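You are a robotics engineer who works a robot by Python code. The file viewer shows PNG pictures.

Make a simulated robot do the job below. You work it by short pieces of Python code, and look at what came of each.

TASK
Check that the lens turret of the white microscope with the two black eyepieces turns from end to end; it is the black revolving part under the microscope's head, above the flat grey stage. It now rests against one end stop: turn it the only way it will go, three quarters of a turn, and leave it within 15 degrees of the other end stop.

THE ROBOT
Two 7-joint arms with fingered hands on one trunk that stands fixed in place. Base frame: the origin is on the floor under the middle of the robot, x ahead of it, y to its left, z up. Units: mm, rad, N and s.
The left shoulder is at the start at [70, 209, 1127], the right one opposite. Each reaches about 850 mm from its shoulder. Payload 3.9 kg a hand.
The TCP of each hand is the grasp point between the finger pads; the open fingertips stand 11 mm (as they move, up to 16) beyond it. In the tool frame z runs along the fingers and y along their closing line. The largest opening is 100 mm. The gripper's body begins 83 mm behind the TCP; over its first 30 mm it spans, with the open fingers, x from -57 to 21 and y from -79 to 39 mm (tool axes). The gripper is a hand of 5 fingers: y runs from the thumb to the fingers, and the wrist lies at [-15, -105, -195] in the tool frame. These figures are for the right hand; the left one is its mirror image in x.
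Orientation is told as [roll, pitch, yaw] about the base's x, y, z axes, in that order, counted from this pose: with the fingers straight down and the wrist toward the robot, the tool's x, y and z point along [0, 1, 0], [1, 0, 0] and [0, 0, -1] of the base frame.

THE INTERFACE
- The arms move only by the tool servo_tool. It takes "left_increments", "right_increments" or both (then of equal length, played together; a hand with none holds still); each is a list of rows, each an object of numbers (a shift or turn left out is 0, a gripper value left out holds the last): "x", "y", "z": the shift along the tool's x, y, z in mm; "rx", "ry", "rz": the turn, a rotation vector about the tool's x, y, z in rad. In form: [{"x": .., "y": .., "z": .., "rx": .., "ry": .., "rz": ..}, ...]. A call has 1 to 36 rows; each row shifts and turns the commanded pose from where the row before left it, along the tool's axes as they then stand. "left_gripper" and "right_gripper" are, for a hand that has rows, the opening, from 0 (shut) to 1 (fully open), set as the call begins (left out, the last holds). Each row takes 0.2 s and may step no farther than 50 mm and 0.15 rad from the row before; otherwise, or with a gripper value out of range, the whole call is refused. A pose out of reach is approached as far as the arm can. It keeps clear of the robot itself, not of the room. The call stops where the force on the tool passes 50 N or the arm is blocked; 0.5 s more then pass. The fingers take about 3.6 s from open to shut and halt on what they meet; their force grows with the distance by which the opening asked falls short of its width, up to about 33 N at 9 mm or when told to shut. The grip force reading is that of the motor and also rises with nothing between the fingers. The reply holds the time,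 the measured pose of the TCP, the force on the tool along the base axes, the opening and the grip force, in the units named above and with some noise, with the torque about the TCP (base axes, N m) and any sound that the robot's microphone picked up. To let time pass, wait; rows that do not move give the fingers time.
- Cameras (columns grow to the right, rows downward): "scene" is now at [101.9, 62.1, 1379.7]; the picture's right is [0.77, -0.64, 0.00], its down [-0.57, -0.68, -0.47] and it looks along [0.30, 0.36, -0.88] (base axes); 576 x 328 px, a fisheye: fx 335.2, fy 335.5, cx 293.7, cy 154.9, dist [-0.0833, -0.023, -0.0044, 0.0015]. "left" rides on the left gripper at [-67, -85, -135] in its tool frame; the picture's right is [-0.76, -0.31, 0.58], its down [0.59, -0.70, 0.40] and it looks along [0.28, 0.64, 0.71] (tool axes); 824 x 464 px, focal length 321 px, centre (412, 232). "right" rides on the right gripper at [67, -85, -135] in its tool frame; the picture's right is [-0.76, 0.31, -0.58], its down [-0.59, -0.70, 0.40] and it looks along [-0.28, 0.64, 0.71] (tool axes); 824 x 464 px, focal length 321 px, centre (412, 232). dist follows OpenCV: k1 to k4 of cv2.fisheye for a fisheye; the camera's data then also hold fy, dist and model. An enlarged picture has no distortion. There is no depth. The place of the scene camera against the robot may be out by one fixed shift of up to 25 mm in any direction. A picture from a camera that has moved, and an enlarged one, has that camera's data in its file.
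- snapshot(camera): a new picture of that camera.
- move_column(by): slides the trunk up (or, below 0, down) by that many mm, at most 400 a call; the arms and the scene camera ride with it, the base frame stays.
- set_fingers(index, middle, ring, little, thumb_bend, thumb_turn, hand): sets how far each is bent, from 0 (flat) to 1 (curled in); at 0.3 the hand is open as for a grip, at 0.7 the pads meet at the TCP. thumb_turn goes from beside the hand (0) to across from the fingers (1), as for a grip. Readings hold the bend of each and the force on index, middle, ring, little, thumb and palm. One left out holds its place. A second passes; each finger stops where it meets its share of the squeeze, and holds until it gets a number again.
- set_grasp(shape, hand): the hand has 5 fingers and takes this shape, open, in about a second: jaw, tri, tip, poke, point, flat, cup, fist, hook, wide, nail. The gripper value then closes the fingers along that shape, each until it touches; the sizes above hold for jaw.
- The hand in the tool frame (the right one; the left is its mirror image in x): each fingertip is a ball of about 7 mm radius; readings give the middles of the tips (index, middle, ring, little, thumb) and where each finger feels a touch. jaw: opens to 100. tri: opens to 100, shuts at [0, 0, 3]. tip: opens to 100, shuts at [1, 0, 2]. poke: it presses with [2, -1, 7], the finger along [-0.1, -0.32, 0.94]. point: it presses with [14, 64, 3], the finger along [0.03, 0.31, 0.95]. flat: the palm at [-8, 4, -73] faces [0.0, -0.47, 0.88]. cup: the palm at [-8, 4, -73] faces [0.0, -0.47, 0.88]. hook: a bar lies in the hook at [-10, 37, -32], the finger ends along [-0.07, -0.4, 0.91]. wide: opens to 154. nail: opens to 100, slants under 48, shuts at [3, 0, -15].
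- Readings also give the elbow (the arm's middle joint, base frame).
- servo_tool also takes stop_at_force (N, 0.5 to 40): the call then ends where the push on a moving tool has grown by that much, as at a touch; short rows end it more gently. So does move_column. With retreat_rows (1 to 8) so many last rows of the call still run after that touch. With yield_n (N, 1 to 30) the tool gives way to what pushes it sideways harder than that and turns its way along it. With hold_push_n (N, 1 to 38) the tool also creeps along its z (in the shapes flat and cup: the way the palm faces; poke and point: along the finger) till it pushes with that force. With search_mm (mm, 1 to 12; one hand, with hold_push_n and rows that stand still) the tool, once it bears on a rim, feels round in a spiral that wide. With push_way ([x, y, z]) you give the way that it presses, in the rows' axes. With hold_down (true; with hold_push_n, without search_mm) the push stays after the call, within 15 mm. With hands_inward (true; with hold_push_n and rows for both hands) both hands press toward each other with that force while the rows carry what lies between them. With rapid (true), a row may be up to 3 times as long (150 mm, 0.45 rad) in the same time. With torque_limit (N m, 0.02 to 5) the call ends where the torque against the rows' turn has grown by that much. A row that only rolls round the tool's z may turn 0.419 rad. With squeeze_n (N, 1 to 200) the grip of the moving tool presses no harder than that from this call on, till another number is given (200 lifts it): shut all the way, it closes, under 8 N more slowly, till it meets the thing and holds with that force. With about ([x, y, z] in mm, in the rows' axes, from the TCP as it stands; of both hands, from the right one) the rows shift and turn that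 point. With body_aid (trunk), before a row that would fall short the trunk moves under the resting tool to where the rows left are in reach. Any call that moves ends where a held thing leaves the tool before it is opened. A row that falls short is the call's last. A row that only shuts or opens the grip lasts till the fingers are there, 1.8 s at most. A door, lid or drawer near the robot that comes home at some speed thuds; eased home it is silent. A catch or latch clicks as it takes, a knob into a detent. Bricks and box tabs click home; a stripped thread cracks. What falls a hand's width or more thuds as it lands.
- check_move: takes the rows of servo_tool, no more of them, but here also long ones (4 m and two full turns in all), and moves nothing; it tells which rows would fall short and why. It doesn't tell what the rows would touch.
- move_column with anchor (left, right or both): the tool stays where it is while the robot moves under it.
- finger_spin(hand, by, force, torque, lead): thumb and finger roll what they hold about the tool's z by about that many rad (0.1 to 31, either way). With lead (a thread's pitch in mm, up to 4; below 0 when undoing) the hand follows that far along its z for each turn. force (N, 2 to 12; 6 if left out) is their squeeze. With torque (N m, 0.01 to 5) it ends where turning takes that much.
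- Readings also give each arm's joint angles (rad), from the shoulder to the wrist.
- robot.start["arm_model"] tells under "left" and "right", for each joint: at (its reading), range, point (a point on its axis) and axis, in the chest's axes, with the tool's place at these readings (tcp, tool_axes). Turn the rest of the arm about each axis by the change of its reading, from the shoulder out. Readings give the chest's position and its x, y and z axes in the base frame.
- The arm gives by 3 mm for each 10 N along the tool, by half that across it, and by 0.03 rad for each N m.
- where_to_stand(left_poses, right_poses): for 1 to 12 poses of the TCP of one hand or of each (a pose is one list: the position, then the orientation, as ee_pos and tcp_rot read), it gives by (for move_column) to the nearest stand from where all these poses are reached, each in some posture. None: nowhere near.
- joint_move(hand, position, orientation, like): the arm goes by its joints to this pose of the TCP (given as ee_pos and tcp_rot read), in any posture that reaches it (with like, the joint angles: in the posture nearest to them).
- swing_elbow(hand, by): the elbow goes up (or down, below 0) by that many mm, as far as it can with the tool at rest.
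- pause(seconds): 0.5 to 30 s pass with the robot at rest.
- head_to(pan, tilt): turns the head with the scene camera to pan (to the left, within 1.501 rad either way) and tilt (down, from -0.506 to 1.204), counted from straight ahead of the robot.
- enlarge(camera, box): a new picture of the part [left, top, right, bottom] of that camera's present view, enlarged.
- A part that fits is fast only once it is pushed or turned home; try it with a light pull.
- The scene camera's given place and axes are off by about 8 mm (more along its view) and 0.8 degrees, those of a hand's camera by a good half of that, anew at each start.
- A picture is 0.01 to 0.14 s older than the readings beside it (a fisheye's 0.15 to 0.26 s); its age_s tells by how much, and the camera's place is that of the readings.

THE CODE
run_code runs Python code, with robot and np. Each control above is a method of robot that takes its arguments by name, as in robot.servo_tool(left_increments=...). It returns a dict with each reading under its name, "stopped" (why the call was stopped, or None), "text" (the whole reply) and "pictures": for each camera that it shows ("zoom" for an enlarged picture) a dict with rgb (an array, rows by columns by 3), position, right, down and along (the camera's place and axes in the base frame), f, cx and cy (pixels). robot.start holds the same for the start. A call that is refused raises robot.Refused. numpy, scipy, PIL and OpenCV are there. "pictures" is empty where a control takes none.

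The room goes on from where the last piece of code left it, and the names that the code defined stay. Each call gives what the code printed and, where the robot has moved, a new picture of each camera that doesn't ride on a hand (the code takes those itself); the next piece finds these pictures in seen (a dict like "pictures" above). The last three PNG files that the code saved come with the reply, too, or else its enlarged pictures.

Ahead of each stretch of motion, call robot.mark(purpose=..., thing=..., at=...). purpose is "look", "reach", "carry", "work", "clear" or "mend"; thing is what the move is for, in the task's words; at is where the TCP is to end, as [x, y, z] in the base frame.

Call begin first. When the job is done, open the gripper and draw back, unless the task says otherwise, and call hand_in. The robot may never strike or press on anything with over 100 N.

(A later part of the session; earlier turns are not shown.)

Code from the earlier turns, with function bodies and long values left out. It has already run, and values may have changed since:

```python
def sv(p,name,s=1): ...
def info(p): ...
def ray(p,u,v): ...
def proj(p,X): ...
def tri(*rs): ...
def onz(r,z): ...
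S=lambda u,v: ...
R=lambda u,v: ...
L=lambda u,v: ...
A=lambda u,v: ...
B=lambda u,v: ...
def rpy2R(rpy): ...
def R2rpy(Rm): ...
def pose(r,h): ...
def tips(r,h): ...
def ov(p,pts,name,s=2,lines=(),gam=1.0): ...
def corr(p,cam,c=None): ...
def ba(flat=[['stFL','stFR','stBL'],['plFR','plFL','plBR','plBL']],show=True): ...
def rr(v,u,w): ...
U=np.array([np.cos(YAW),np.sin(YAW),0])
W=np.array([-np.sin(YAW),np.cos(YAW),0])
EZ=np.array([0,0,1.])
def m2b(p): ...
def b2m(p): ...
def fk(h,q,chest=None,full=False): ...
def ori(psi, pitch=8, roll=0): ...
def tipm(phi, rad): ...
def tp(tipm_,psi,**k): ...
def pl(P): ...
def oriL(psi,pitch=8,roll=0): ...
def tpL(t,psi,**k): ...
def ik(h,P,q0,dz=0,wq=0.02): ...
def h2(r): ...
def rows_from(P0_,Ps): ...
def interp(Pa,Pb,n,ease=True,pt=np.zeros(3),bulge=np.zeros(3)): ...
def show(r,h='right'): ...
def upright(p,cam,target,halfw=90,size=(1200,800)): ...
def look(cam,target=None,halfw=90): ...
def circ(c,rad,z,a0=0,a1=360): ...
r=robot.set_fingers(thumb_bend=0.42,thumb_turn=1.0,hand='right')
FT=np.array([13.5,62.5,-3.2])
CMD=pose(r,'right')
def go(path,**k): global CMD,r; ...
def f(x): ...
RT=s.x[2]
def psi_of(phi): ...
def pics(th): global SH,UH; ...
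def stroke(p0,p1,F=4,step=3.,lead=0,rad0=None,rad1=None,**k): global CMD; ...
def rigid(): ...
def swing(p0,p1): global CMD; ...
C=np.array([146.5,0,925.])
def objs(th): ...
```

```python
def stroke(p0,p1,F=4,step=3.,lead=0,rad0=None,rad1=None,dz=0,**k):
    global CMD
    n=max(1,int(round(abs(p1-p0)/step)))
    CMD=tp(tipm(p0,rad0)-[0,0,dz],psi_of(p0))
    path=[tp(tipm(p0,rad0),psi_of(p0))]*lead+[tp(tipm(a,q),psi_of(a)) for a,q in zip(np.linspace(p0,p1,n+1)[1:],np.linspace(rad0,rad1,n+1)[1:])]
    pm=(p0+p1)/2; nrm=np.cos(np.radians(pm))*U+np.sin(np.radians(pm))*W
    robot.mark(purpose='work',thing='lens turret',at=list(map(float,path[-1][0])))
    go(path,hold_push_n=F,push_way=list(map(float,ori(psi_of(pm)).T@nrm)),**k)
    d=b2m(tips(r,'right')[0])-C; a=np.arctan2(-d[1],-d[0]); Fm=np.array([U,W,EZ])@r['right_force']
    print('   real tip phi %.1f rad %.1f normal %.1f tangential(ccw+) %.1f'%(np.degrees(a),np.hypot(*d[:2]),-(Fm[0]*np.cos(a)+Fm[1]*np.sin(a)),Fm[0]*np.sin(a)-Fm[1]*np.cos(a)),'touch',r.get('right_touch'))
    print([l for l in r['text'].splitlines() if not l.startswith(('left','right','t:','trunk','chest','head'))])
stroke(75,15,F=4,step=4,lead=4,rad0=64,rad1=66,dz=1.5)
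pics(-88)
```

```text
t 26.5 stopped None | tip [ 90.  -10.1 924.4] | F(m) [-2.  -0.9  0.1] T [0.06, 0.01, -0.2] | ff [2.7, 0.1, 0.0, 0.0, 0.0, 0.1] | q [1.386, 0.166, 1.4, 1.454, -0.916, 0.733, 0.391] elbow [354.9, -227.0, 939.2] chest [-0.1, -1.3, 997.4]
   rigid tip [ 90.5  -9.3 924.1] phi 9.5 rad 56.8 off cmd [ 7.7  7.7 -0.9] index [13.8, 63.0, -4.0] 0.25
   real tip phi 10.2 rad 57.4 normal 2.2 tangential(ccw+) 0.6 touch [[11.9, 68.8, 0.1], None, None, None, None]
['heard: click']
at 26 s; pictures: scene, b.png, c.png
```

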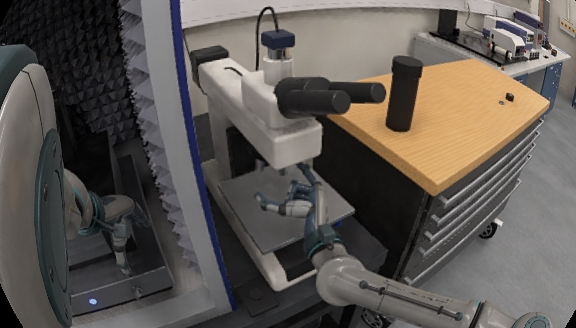

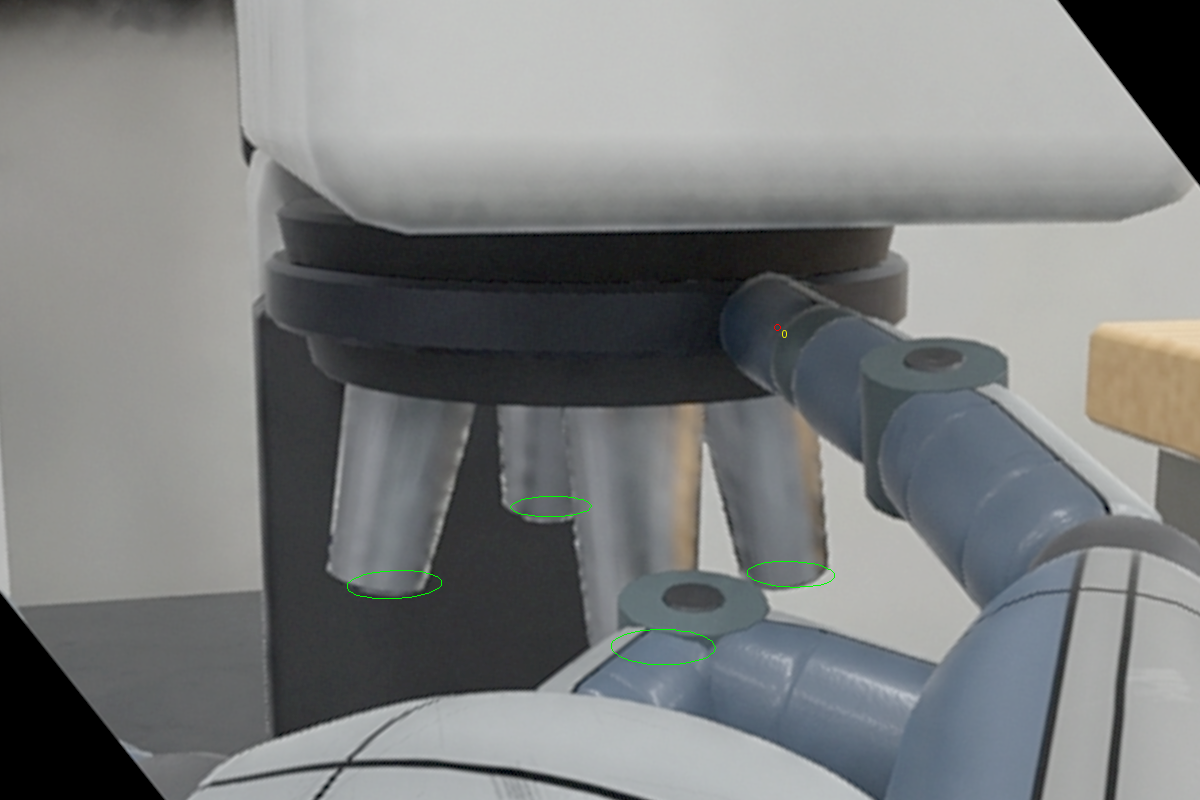

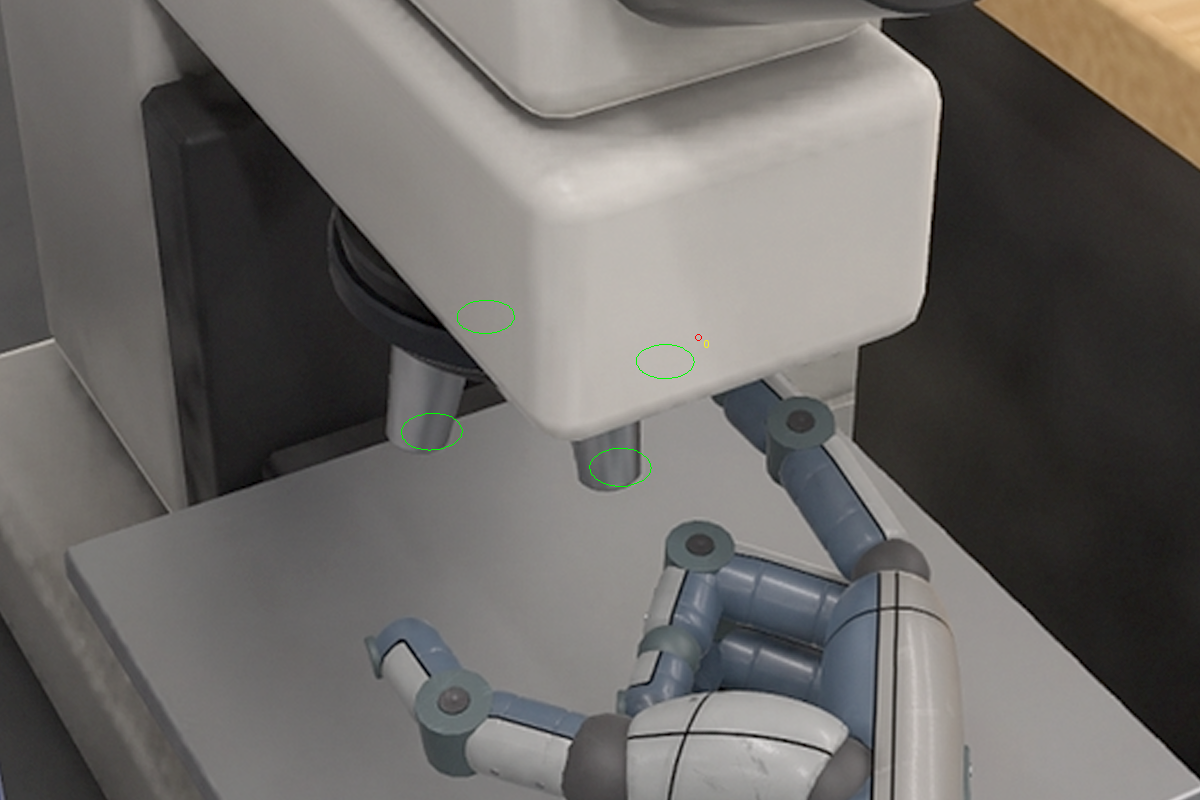

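```python
def stroke(p0,p1,F=4,step=3.,lead=0,rad0=None,rad1=None,dz=0,**k):
    global CMD
    n=max(1,int(round(abs(p1-p0)/step)))
    CMD=(m2b(tipm(p0,rad0)-[0,0,dz])-CMD[1]@FT,CMD[1])
    path=[tp(tipm(p0,rad0),psi_of(p0))]*lead+[tp(tipm(a,q),psi_of(a)) for a,q in zip(np.linspace(p0,p1,n+1)[1:],np.linspace(rad0,rad1,n+1)[1:])]
    pm=(p0+p1)/2; nrm=np.cos(np.radians(pm))*U+np.sin(np.radians(pm))*W
    robot.mark(purpose='work',thing='lens turret',at=list(map(float,path[-1][0])))
    go(path,hold_push_n=F,push_way=list(map(float,ori(psi_of(pm)).T@nrm)),**k)
    d=b2m(tips(r,'right')[0])-C; a=np.arctan2(-d[1],-d[0]); Fm=np.array([U,W,EZ])@r['right_force']
    print('   real tip phi %.1f rad %.1f normal %.1f tangential(ccw+) %.1f'%(np.degrees(a),np.hypot(*d[:2]),-(Fm[0]*np.cos(a)+Fm[1]*np.sin(a)),Fm[0]*np.sin(a)-Fm[1]*np.cos(a)),'touch',r.get('right_touch'))
    print([l for l in r['text'].splitlines() if not l.startswith(('left','right','t:','trunk','chest','head'))])
stroke(9.5,-50,F=5,step=4,lead=1,rad0=56.5,rad1=58)
pics(-156)
```

```text
t 30.1 stopped None | tip [105.8  48.4 923.6] | F(m) [-0.8 -0.3 -0.4] T [0.01, 0.0, -0.04] | ff [1.0, 0.1, 0.0, 0.1, 0.0, 0.0] | q [1.382, -0.082, 1.367, 1.391, -0.789, 1.141, 0.04] elbow [350.8, -154.7, 940.0] chest [-0.3, -0.8, 997.4]
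   rigid tip [106.5  46.9 923.1] phi -49.5 rad 61.6 off cmd [-2.7  2.4 -1.9] index [14.1, 60.9, -3.4] 0.27
   real tip phi -49.9 rad 63.2 normal 0.3 tangential(ccw+) 0.8 touch [[10.9, 69.2, 0.8], None, None, None, None]
[]
at 30 s; pictures: scene, b.png, c.png
```

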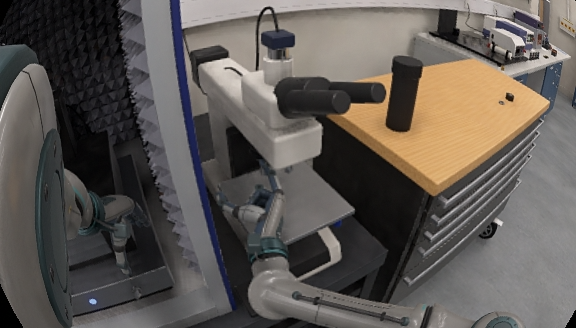

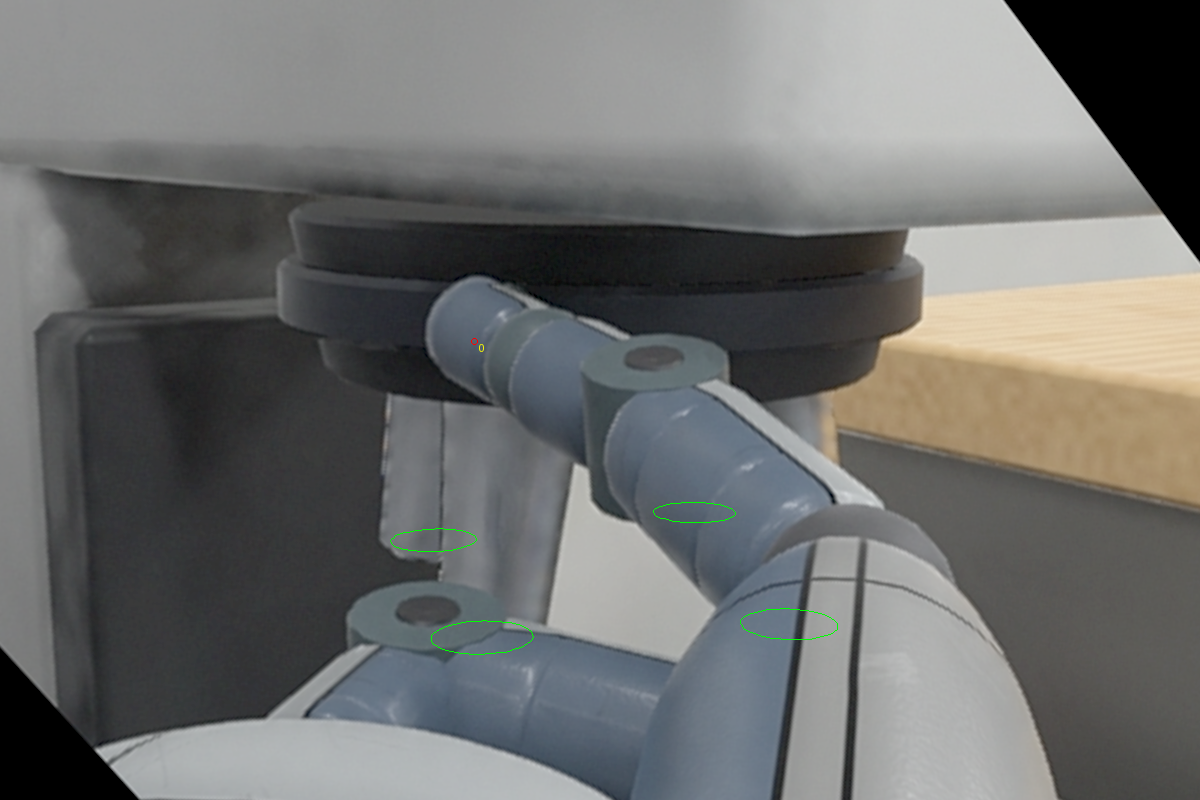

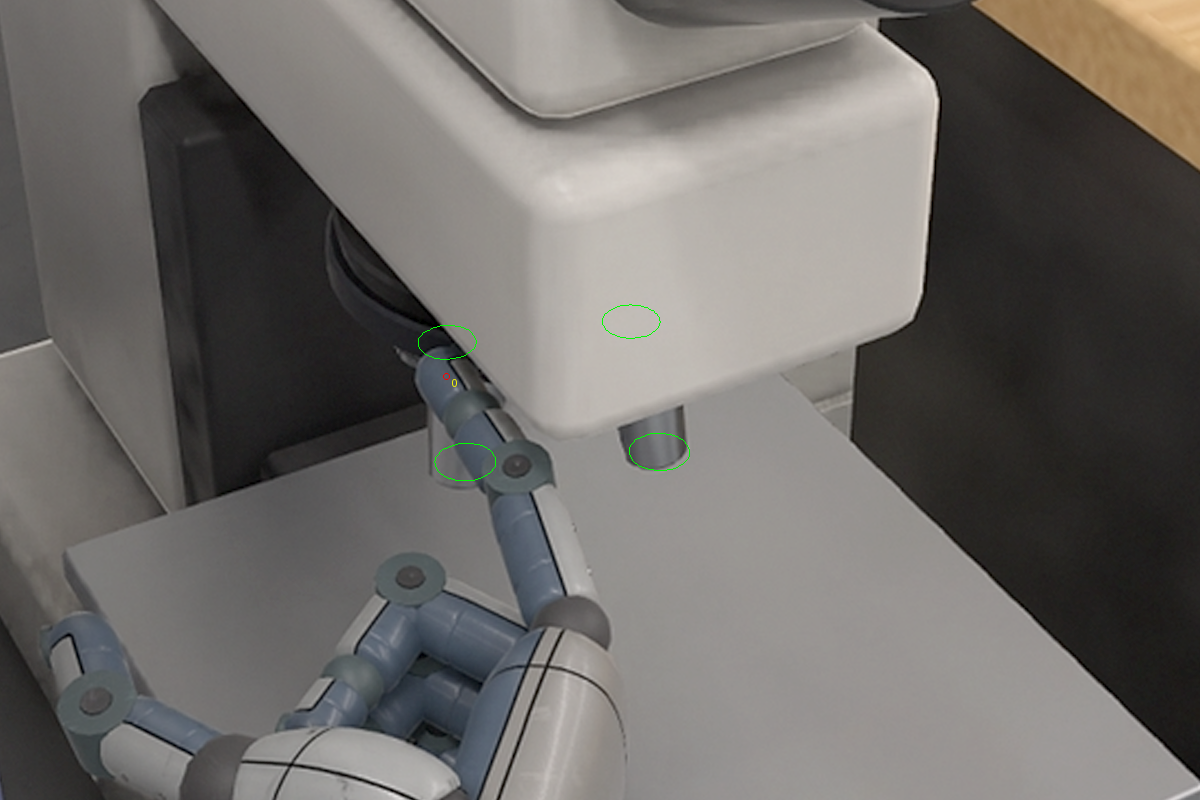

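```python
def swing(p0,p1):
    global CMD
    P=pose(r,'right'); t=b2m(P[0]+P[1]@FT); t[2]+=0.7; CMD=(m2b(t)-CMD[1]@FT,CMD[1])
    way=[(p0,66),(p0+2,73)]+[(a,74) for a in np.linspace(p0+10,p1-10,8)]+[(p1-2,68),(p1,61)]
    path=[tp(tipm(a,q),psi_of(a)) for a,q in way]
    robot.mark(purpose='reach',thing='lens turret',at=list(map(float,path[-1][0])))
    go(path)
swing(-50,76)
UA=look('right',m2b([C[0],C[1],905]),halfw=100); ov(UA,[],'a.png',1,gam=0.6,lines=objs(-152))
if r['stopped'] is None:
    stroke(76,15,F=4,step=4,lead=3,rad0=61,rad1=63.5)
pics(-220)
```

```text
t 32.9 stopped None | tip [132.6 -59.6 925.4] | F(m) [0.4 0.1 0.7] T [-0.01, 0.02, -0.04] | ff [0.1, 0.1, 0.1, 0.1, 0.0, 0.1] | q [1.422, 0.052, 1.367, 1.004, -1.758, 0.456, 1.503] elbow [354.6, -194.6, 950.5] chest [-0.0, -0.9, 997.0]
   rigid tip [132.3 -60.  924.8] phi 76.7 rad 61.7 off cmd [ 0.6 -0.8 -0.2] index [14.0, 62.4, -2.6] 0.26
t 36.8 stopped None | tip [ 89.6 -11.7 925.4] | F(m) [-2.4 -1.   0.4] T [0.04, 0.01, -0.13] | ff [2.2, 0.1, 0.1, 0.0, 0.1, 0.1] | q [1.374, 0.166, 1.417, 1.447, -0.922, 0.716, 0.387] elbow [357.0, -227.5, 934.9] chest [-0.2, -1.2, 997.0]
   rigid tip [ 89.5 -10.1 924.4] phi 10.1 rad 57.9 off cmd [ 4.4  6.3 -0.6] index [14.4, 64.0, -3.8] 0.24
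   real tip phi 11.6 rad 58.1 normal 2.5 tangential(ccw+) 0.4 touch [[12.5, 66.1, 0.7], None, None, None, None]
['heard: click']
at 37 s; pictures: scene, a.png, b.png, c.png
```

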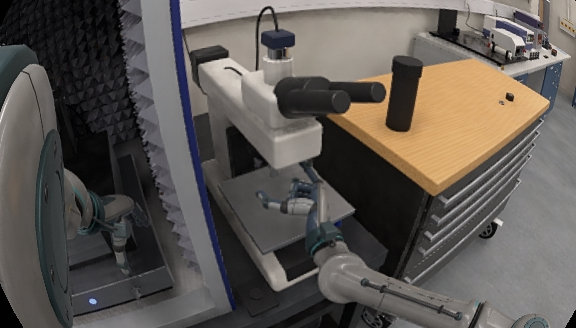

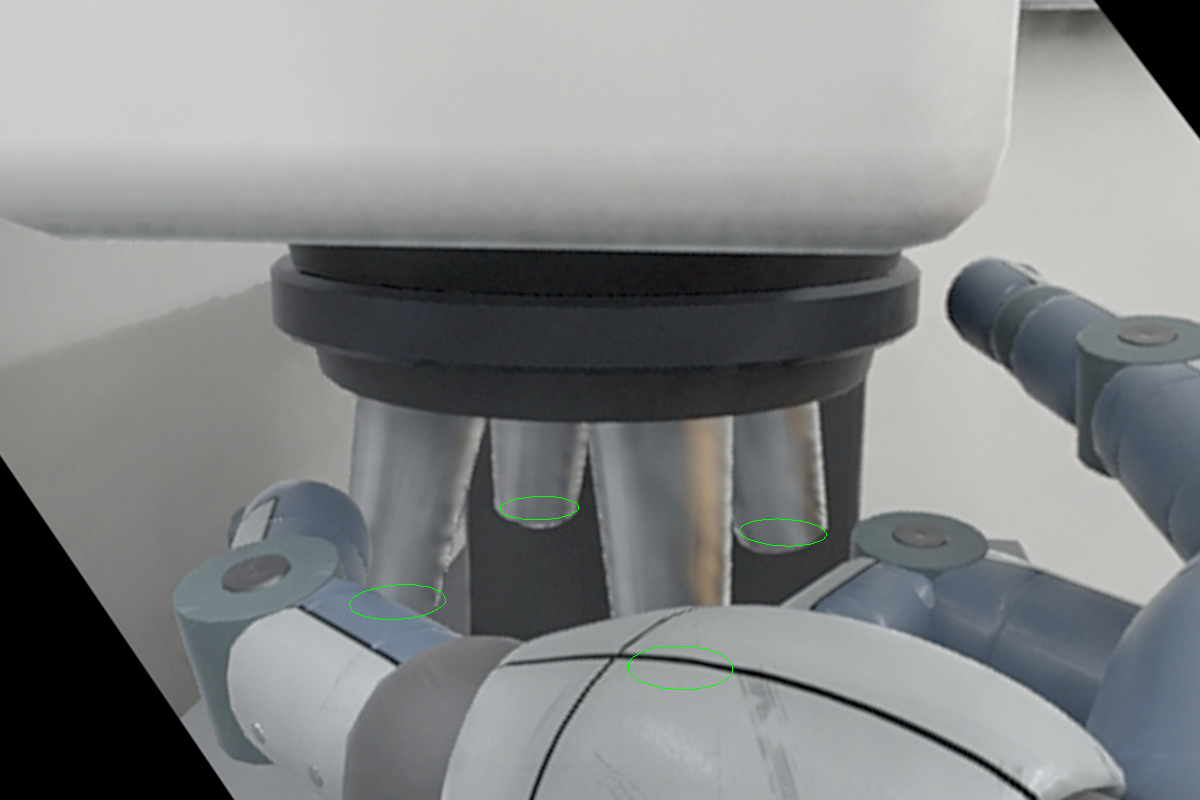

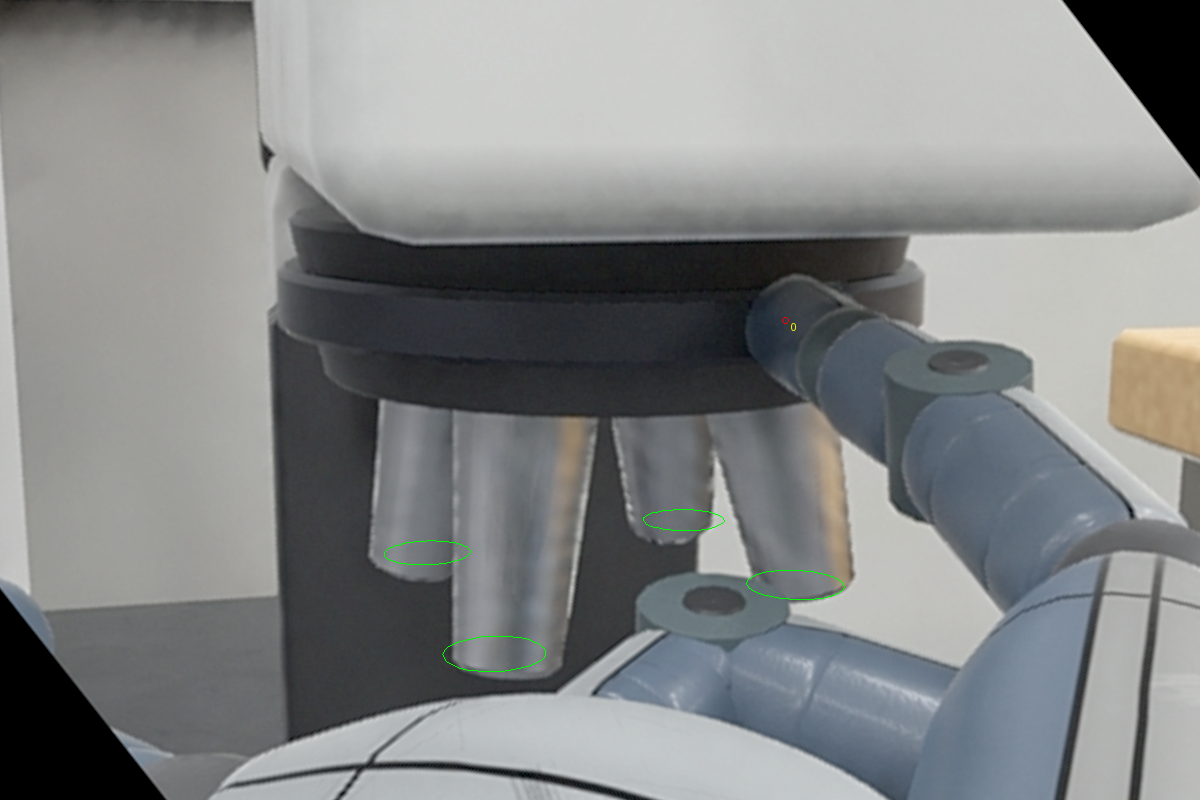

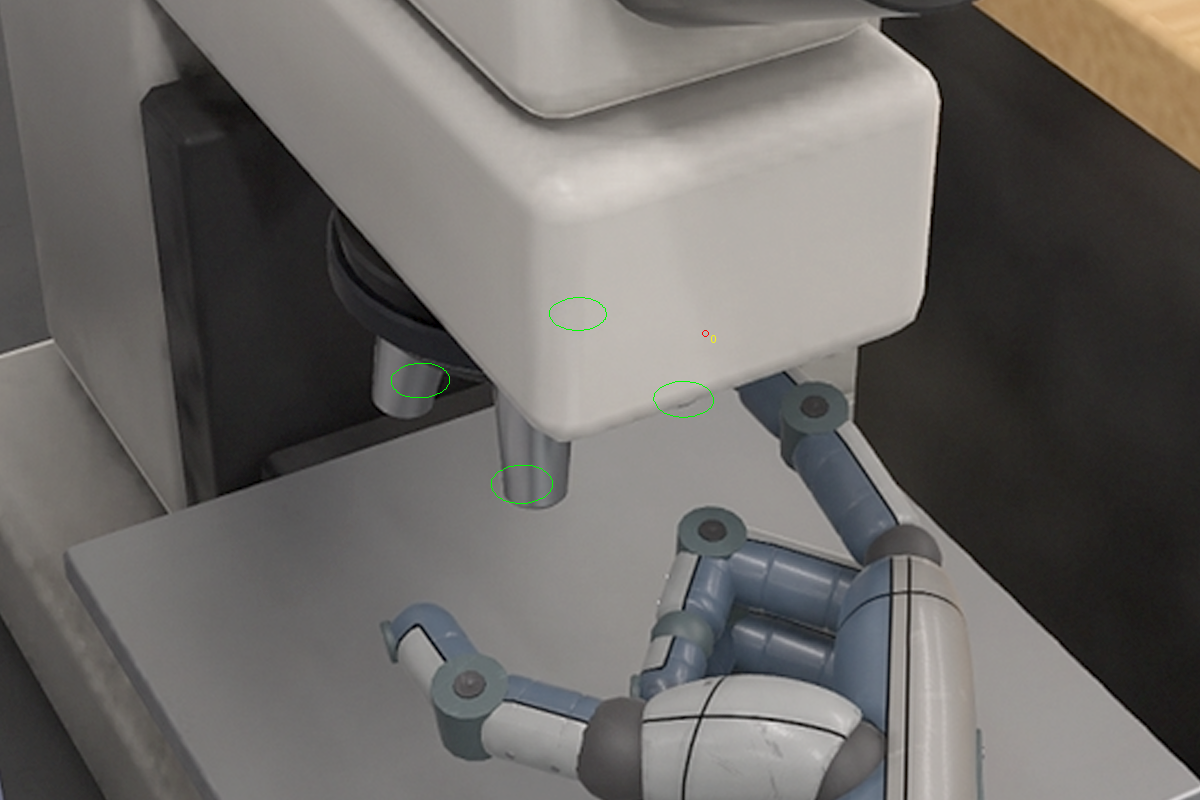

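```python
stroke(10,-52,F=4.5,step=3.5,lead=1,rad0=57.5,rad1=58.5)
pics(-270)
```

```text
t 41.0 stopped None | tip [107.9  48.7 925.2] | F(m) [-1.7  2.  -0.7] T [0.03, -0.06, -0.13] | ff [2.4, 0.0, 0.0, 0.0, 0.1, 0.0] | q [1.372, -0.089, 1.379, 1.384, -0.792, 1.145, 0.021] elbow [350.8, -155.2, 935.7] chest [-0.4, -1.0, 997.0]
   rigid tip [108.2  47.8 925.6] phi -51.3 rad 61.3 off cmd [-2.3  1.7  0.6] index [13.2, 61.5, -3.3] 0.27
   real tip phi -51.6 rad 62.2 normal 2.6 tangential(ccw+) 0.2 touch [[10.8, 69.4, 1.0], None, None, None, None]
['heard: click']
at 41 s; pictures: scene, b.png, c.png
```

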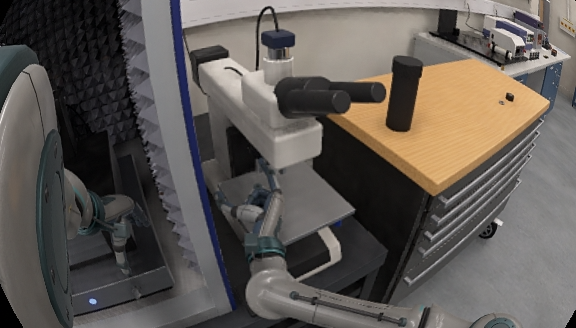

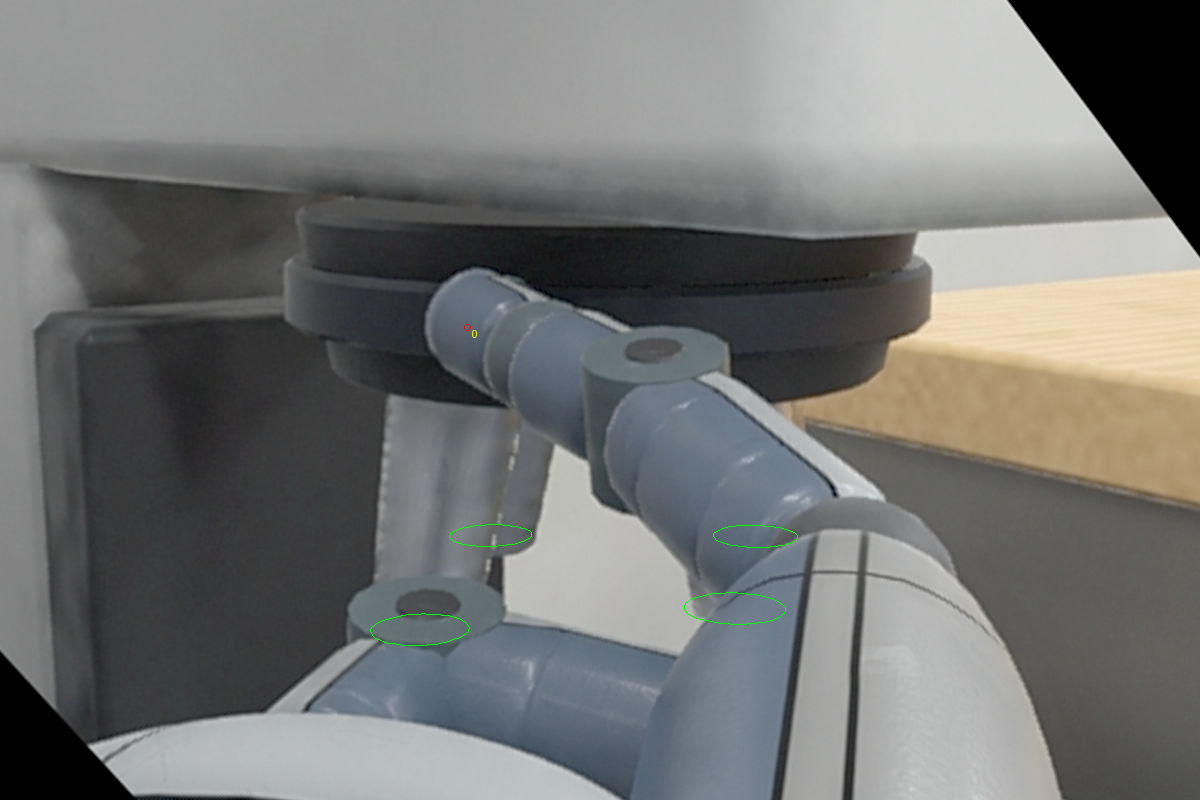

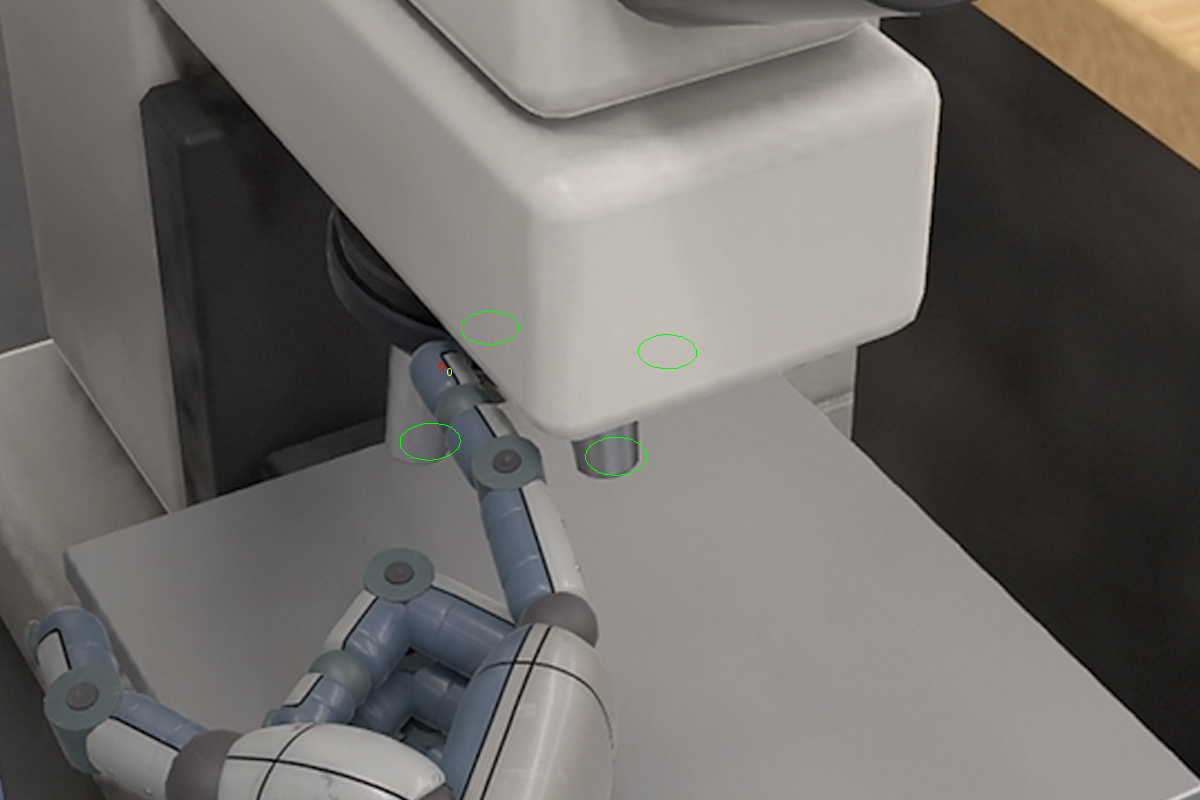

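```python
P=pose(r,'right'); CMD=(P[0]+P[1]@FT-CMD[1]@FT,CMD[1])
A1=tp(tipm(-51.5,66),psi_of(-52)); A2=tp(tipm(-50,74)-[0,0,1],psi_of(-50)); G=tp(np.array([-70,-10,918.]),-12)
path=[A1,A2]+interp(A2,G,11,pt=FT)
print(robot.check_move(right_increments=rows_from(CMD,path))['text'])
robot.mark(purpose='clear',thing='lens turret',at=list(map(float,G[0])))
go(path); print([l for l in r['text'].splitlines() if 'heard' in l])
if r['stopped'] is None:
    r=robot.set_grasp(shape='jaw',hand='right'); show(r); show(r,'left')
UE=look('right'); ov(UE,[],'a.png',1,gam=0.6,lines=objs(-270))
SE=look('scene',halfw=130); ov(SE,[],'b.png',1,gam=0.6)
```

```text
every row is in reach
right fingertips at the last pose, as now bent (base frame): [[556.0, 117.0, 918.0], [476.0, 86.0, 883.0], [475.0, 86.0, 870.0], [478.0, 81.0, 858.0], [455.0, 135.0, 896.0]]
t 44.0 stopped None | tip [-69.7  -9.9 918.8] | F(m) [-0.4  0.4 -0.3] T [0.02, 0.04, 0.03] | ff [0.0, 0.1, 0.0, 0.0, 0.0, 0.0] | q [1.424, 0.682, 1.285, 2.075, -1.047, 0.862, 0.339] elbow [304.9, -371.3, 954.3] chest [-0.1, -1.0, 998.0]
   rigid tip [-70.1 -10.  918.5] phi 2.6 rad 216.9 off cmd [-0.1  0.   0.5] index [13.8, 62.7, -2.8] 0.26
[]
t 44.9 stopped None | tip [-69.1  -2.7 909. ] | F(m) [ 0.6  0.9 -0.3] T [0.01, 0.02, 0.0] | ff [0.0, 0.1, 0.1, 0.0, 0.1, 0.1] | q [1.424, 0.681, 1.285, 2.073, -1.047, 0.862, 0.34] elbow [304.9, -371.3, 954.3] chest [-0.1, -0.9, 998.0]
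t 44.9 stopped None | tip [105.7 295.3 875.6] | F(m) [-0.3 -0.6 -0.2] T [-0.01, 0.0, 0.01] | ff [0.0, 0.0, 0.1, 0.0, 0.0, 0.1] | q [2.918, -0.335, -0.904, 2.457, -1.915, 0.688, 1.457] elbow [150.5, 138.4, 1264.4] chest [-0.1, -0.9, 998.0]
at 45 s; pictures: scene, a.png, b.png
```

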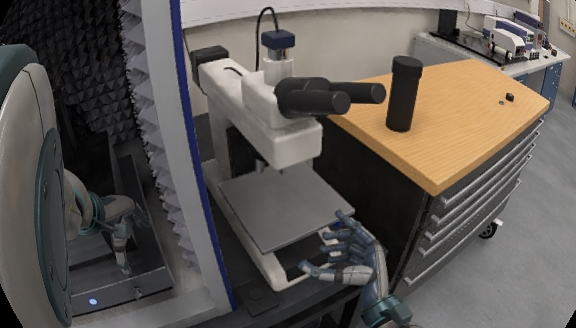

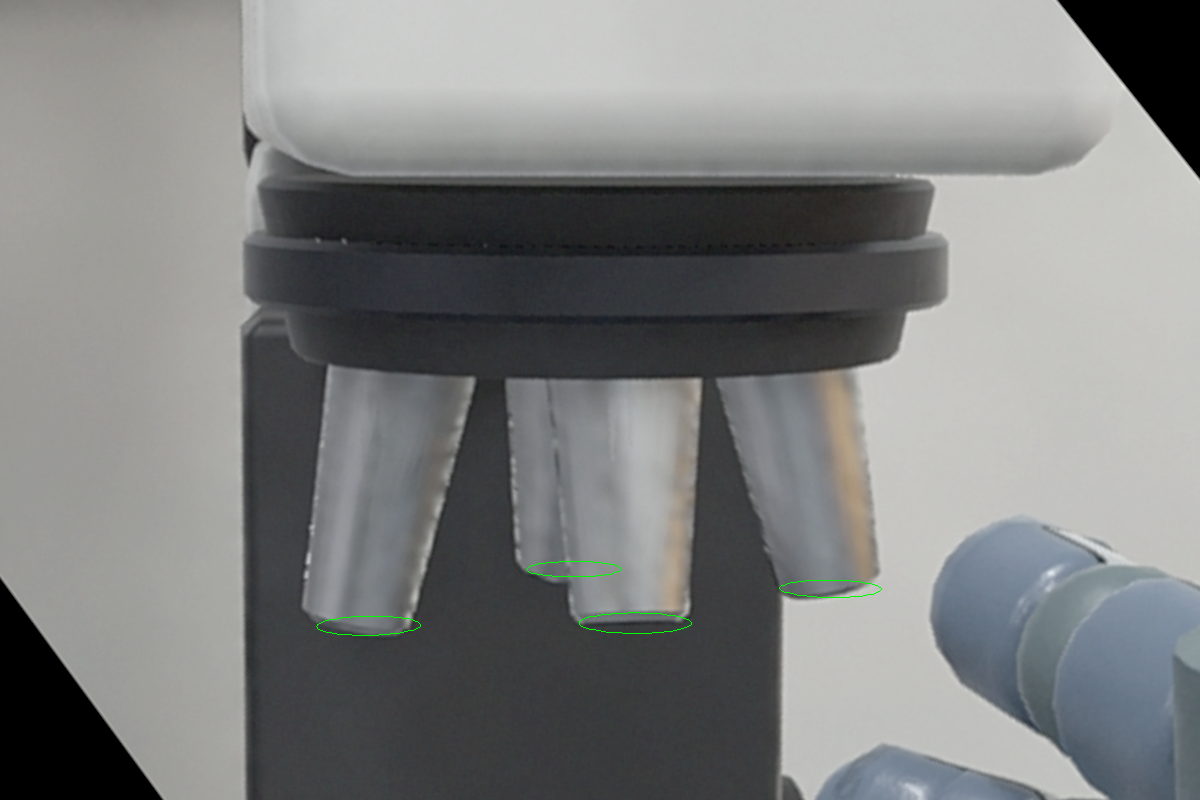

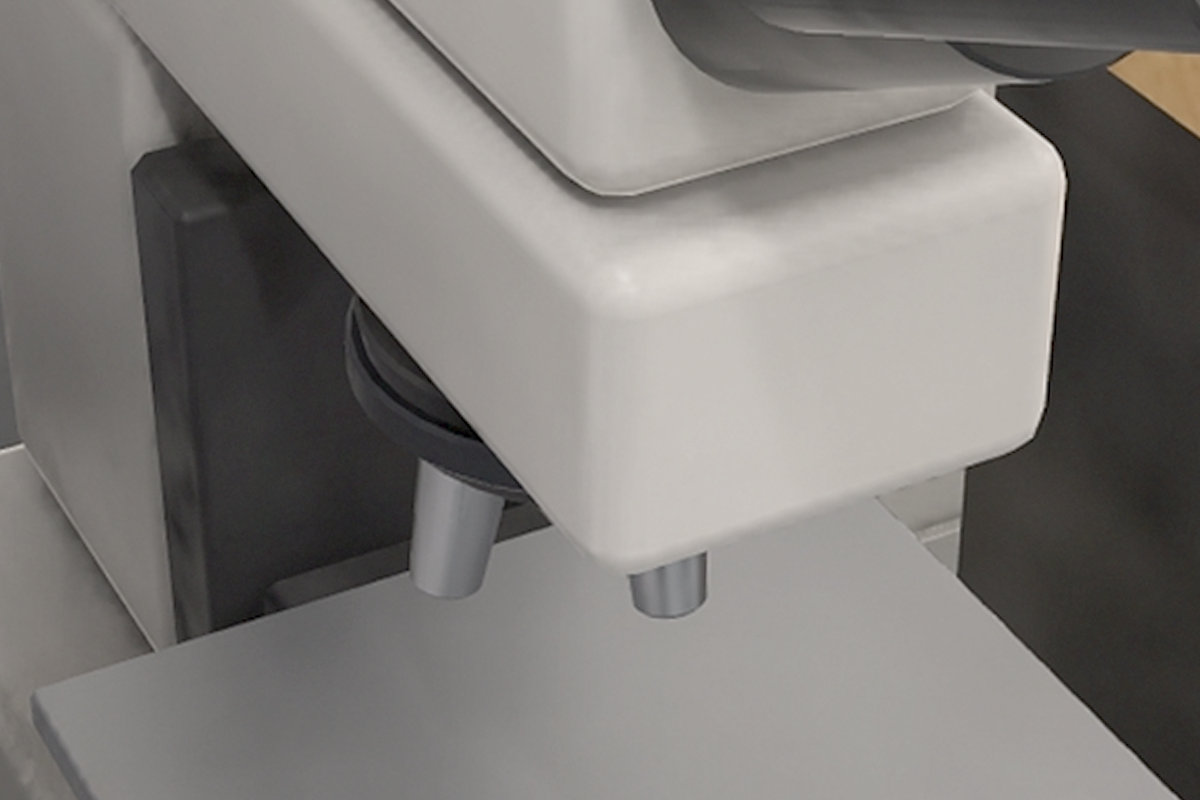

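Request:
hand_in()

```text
Handed in.
```

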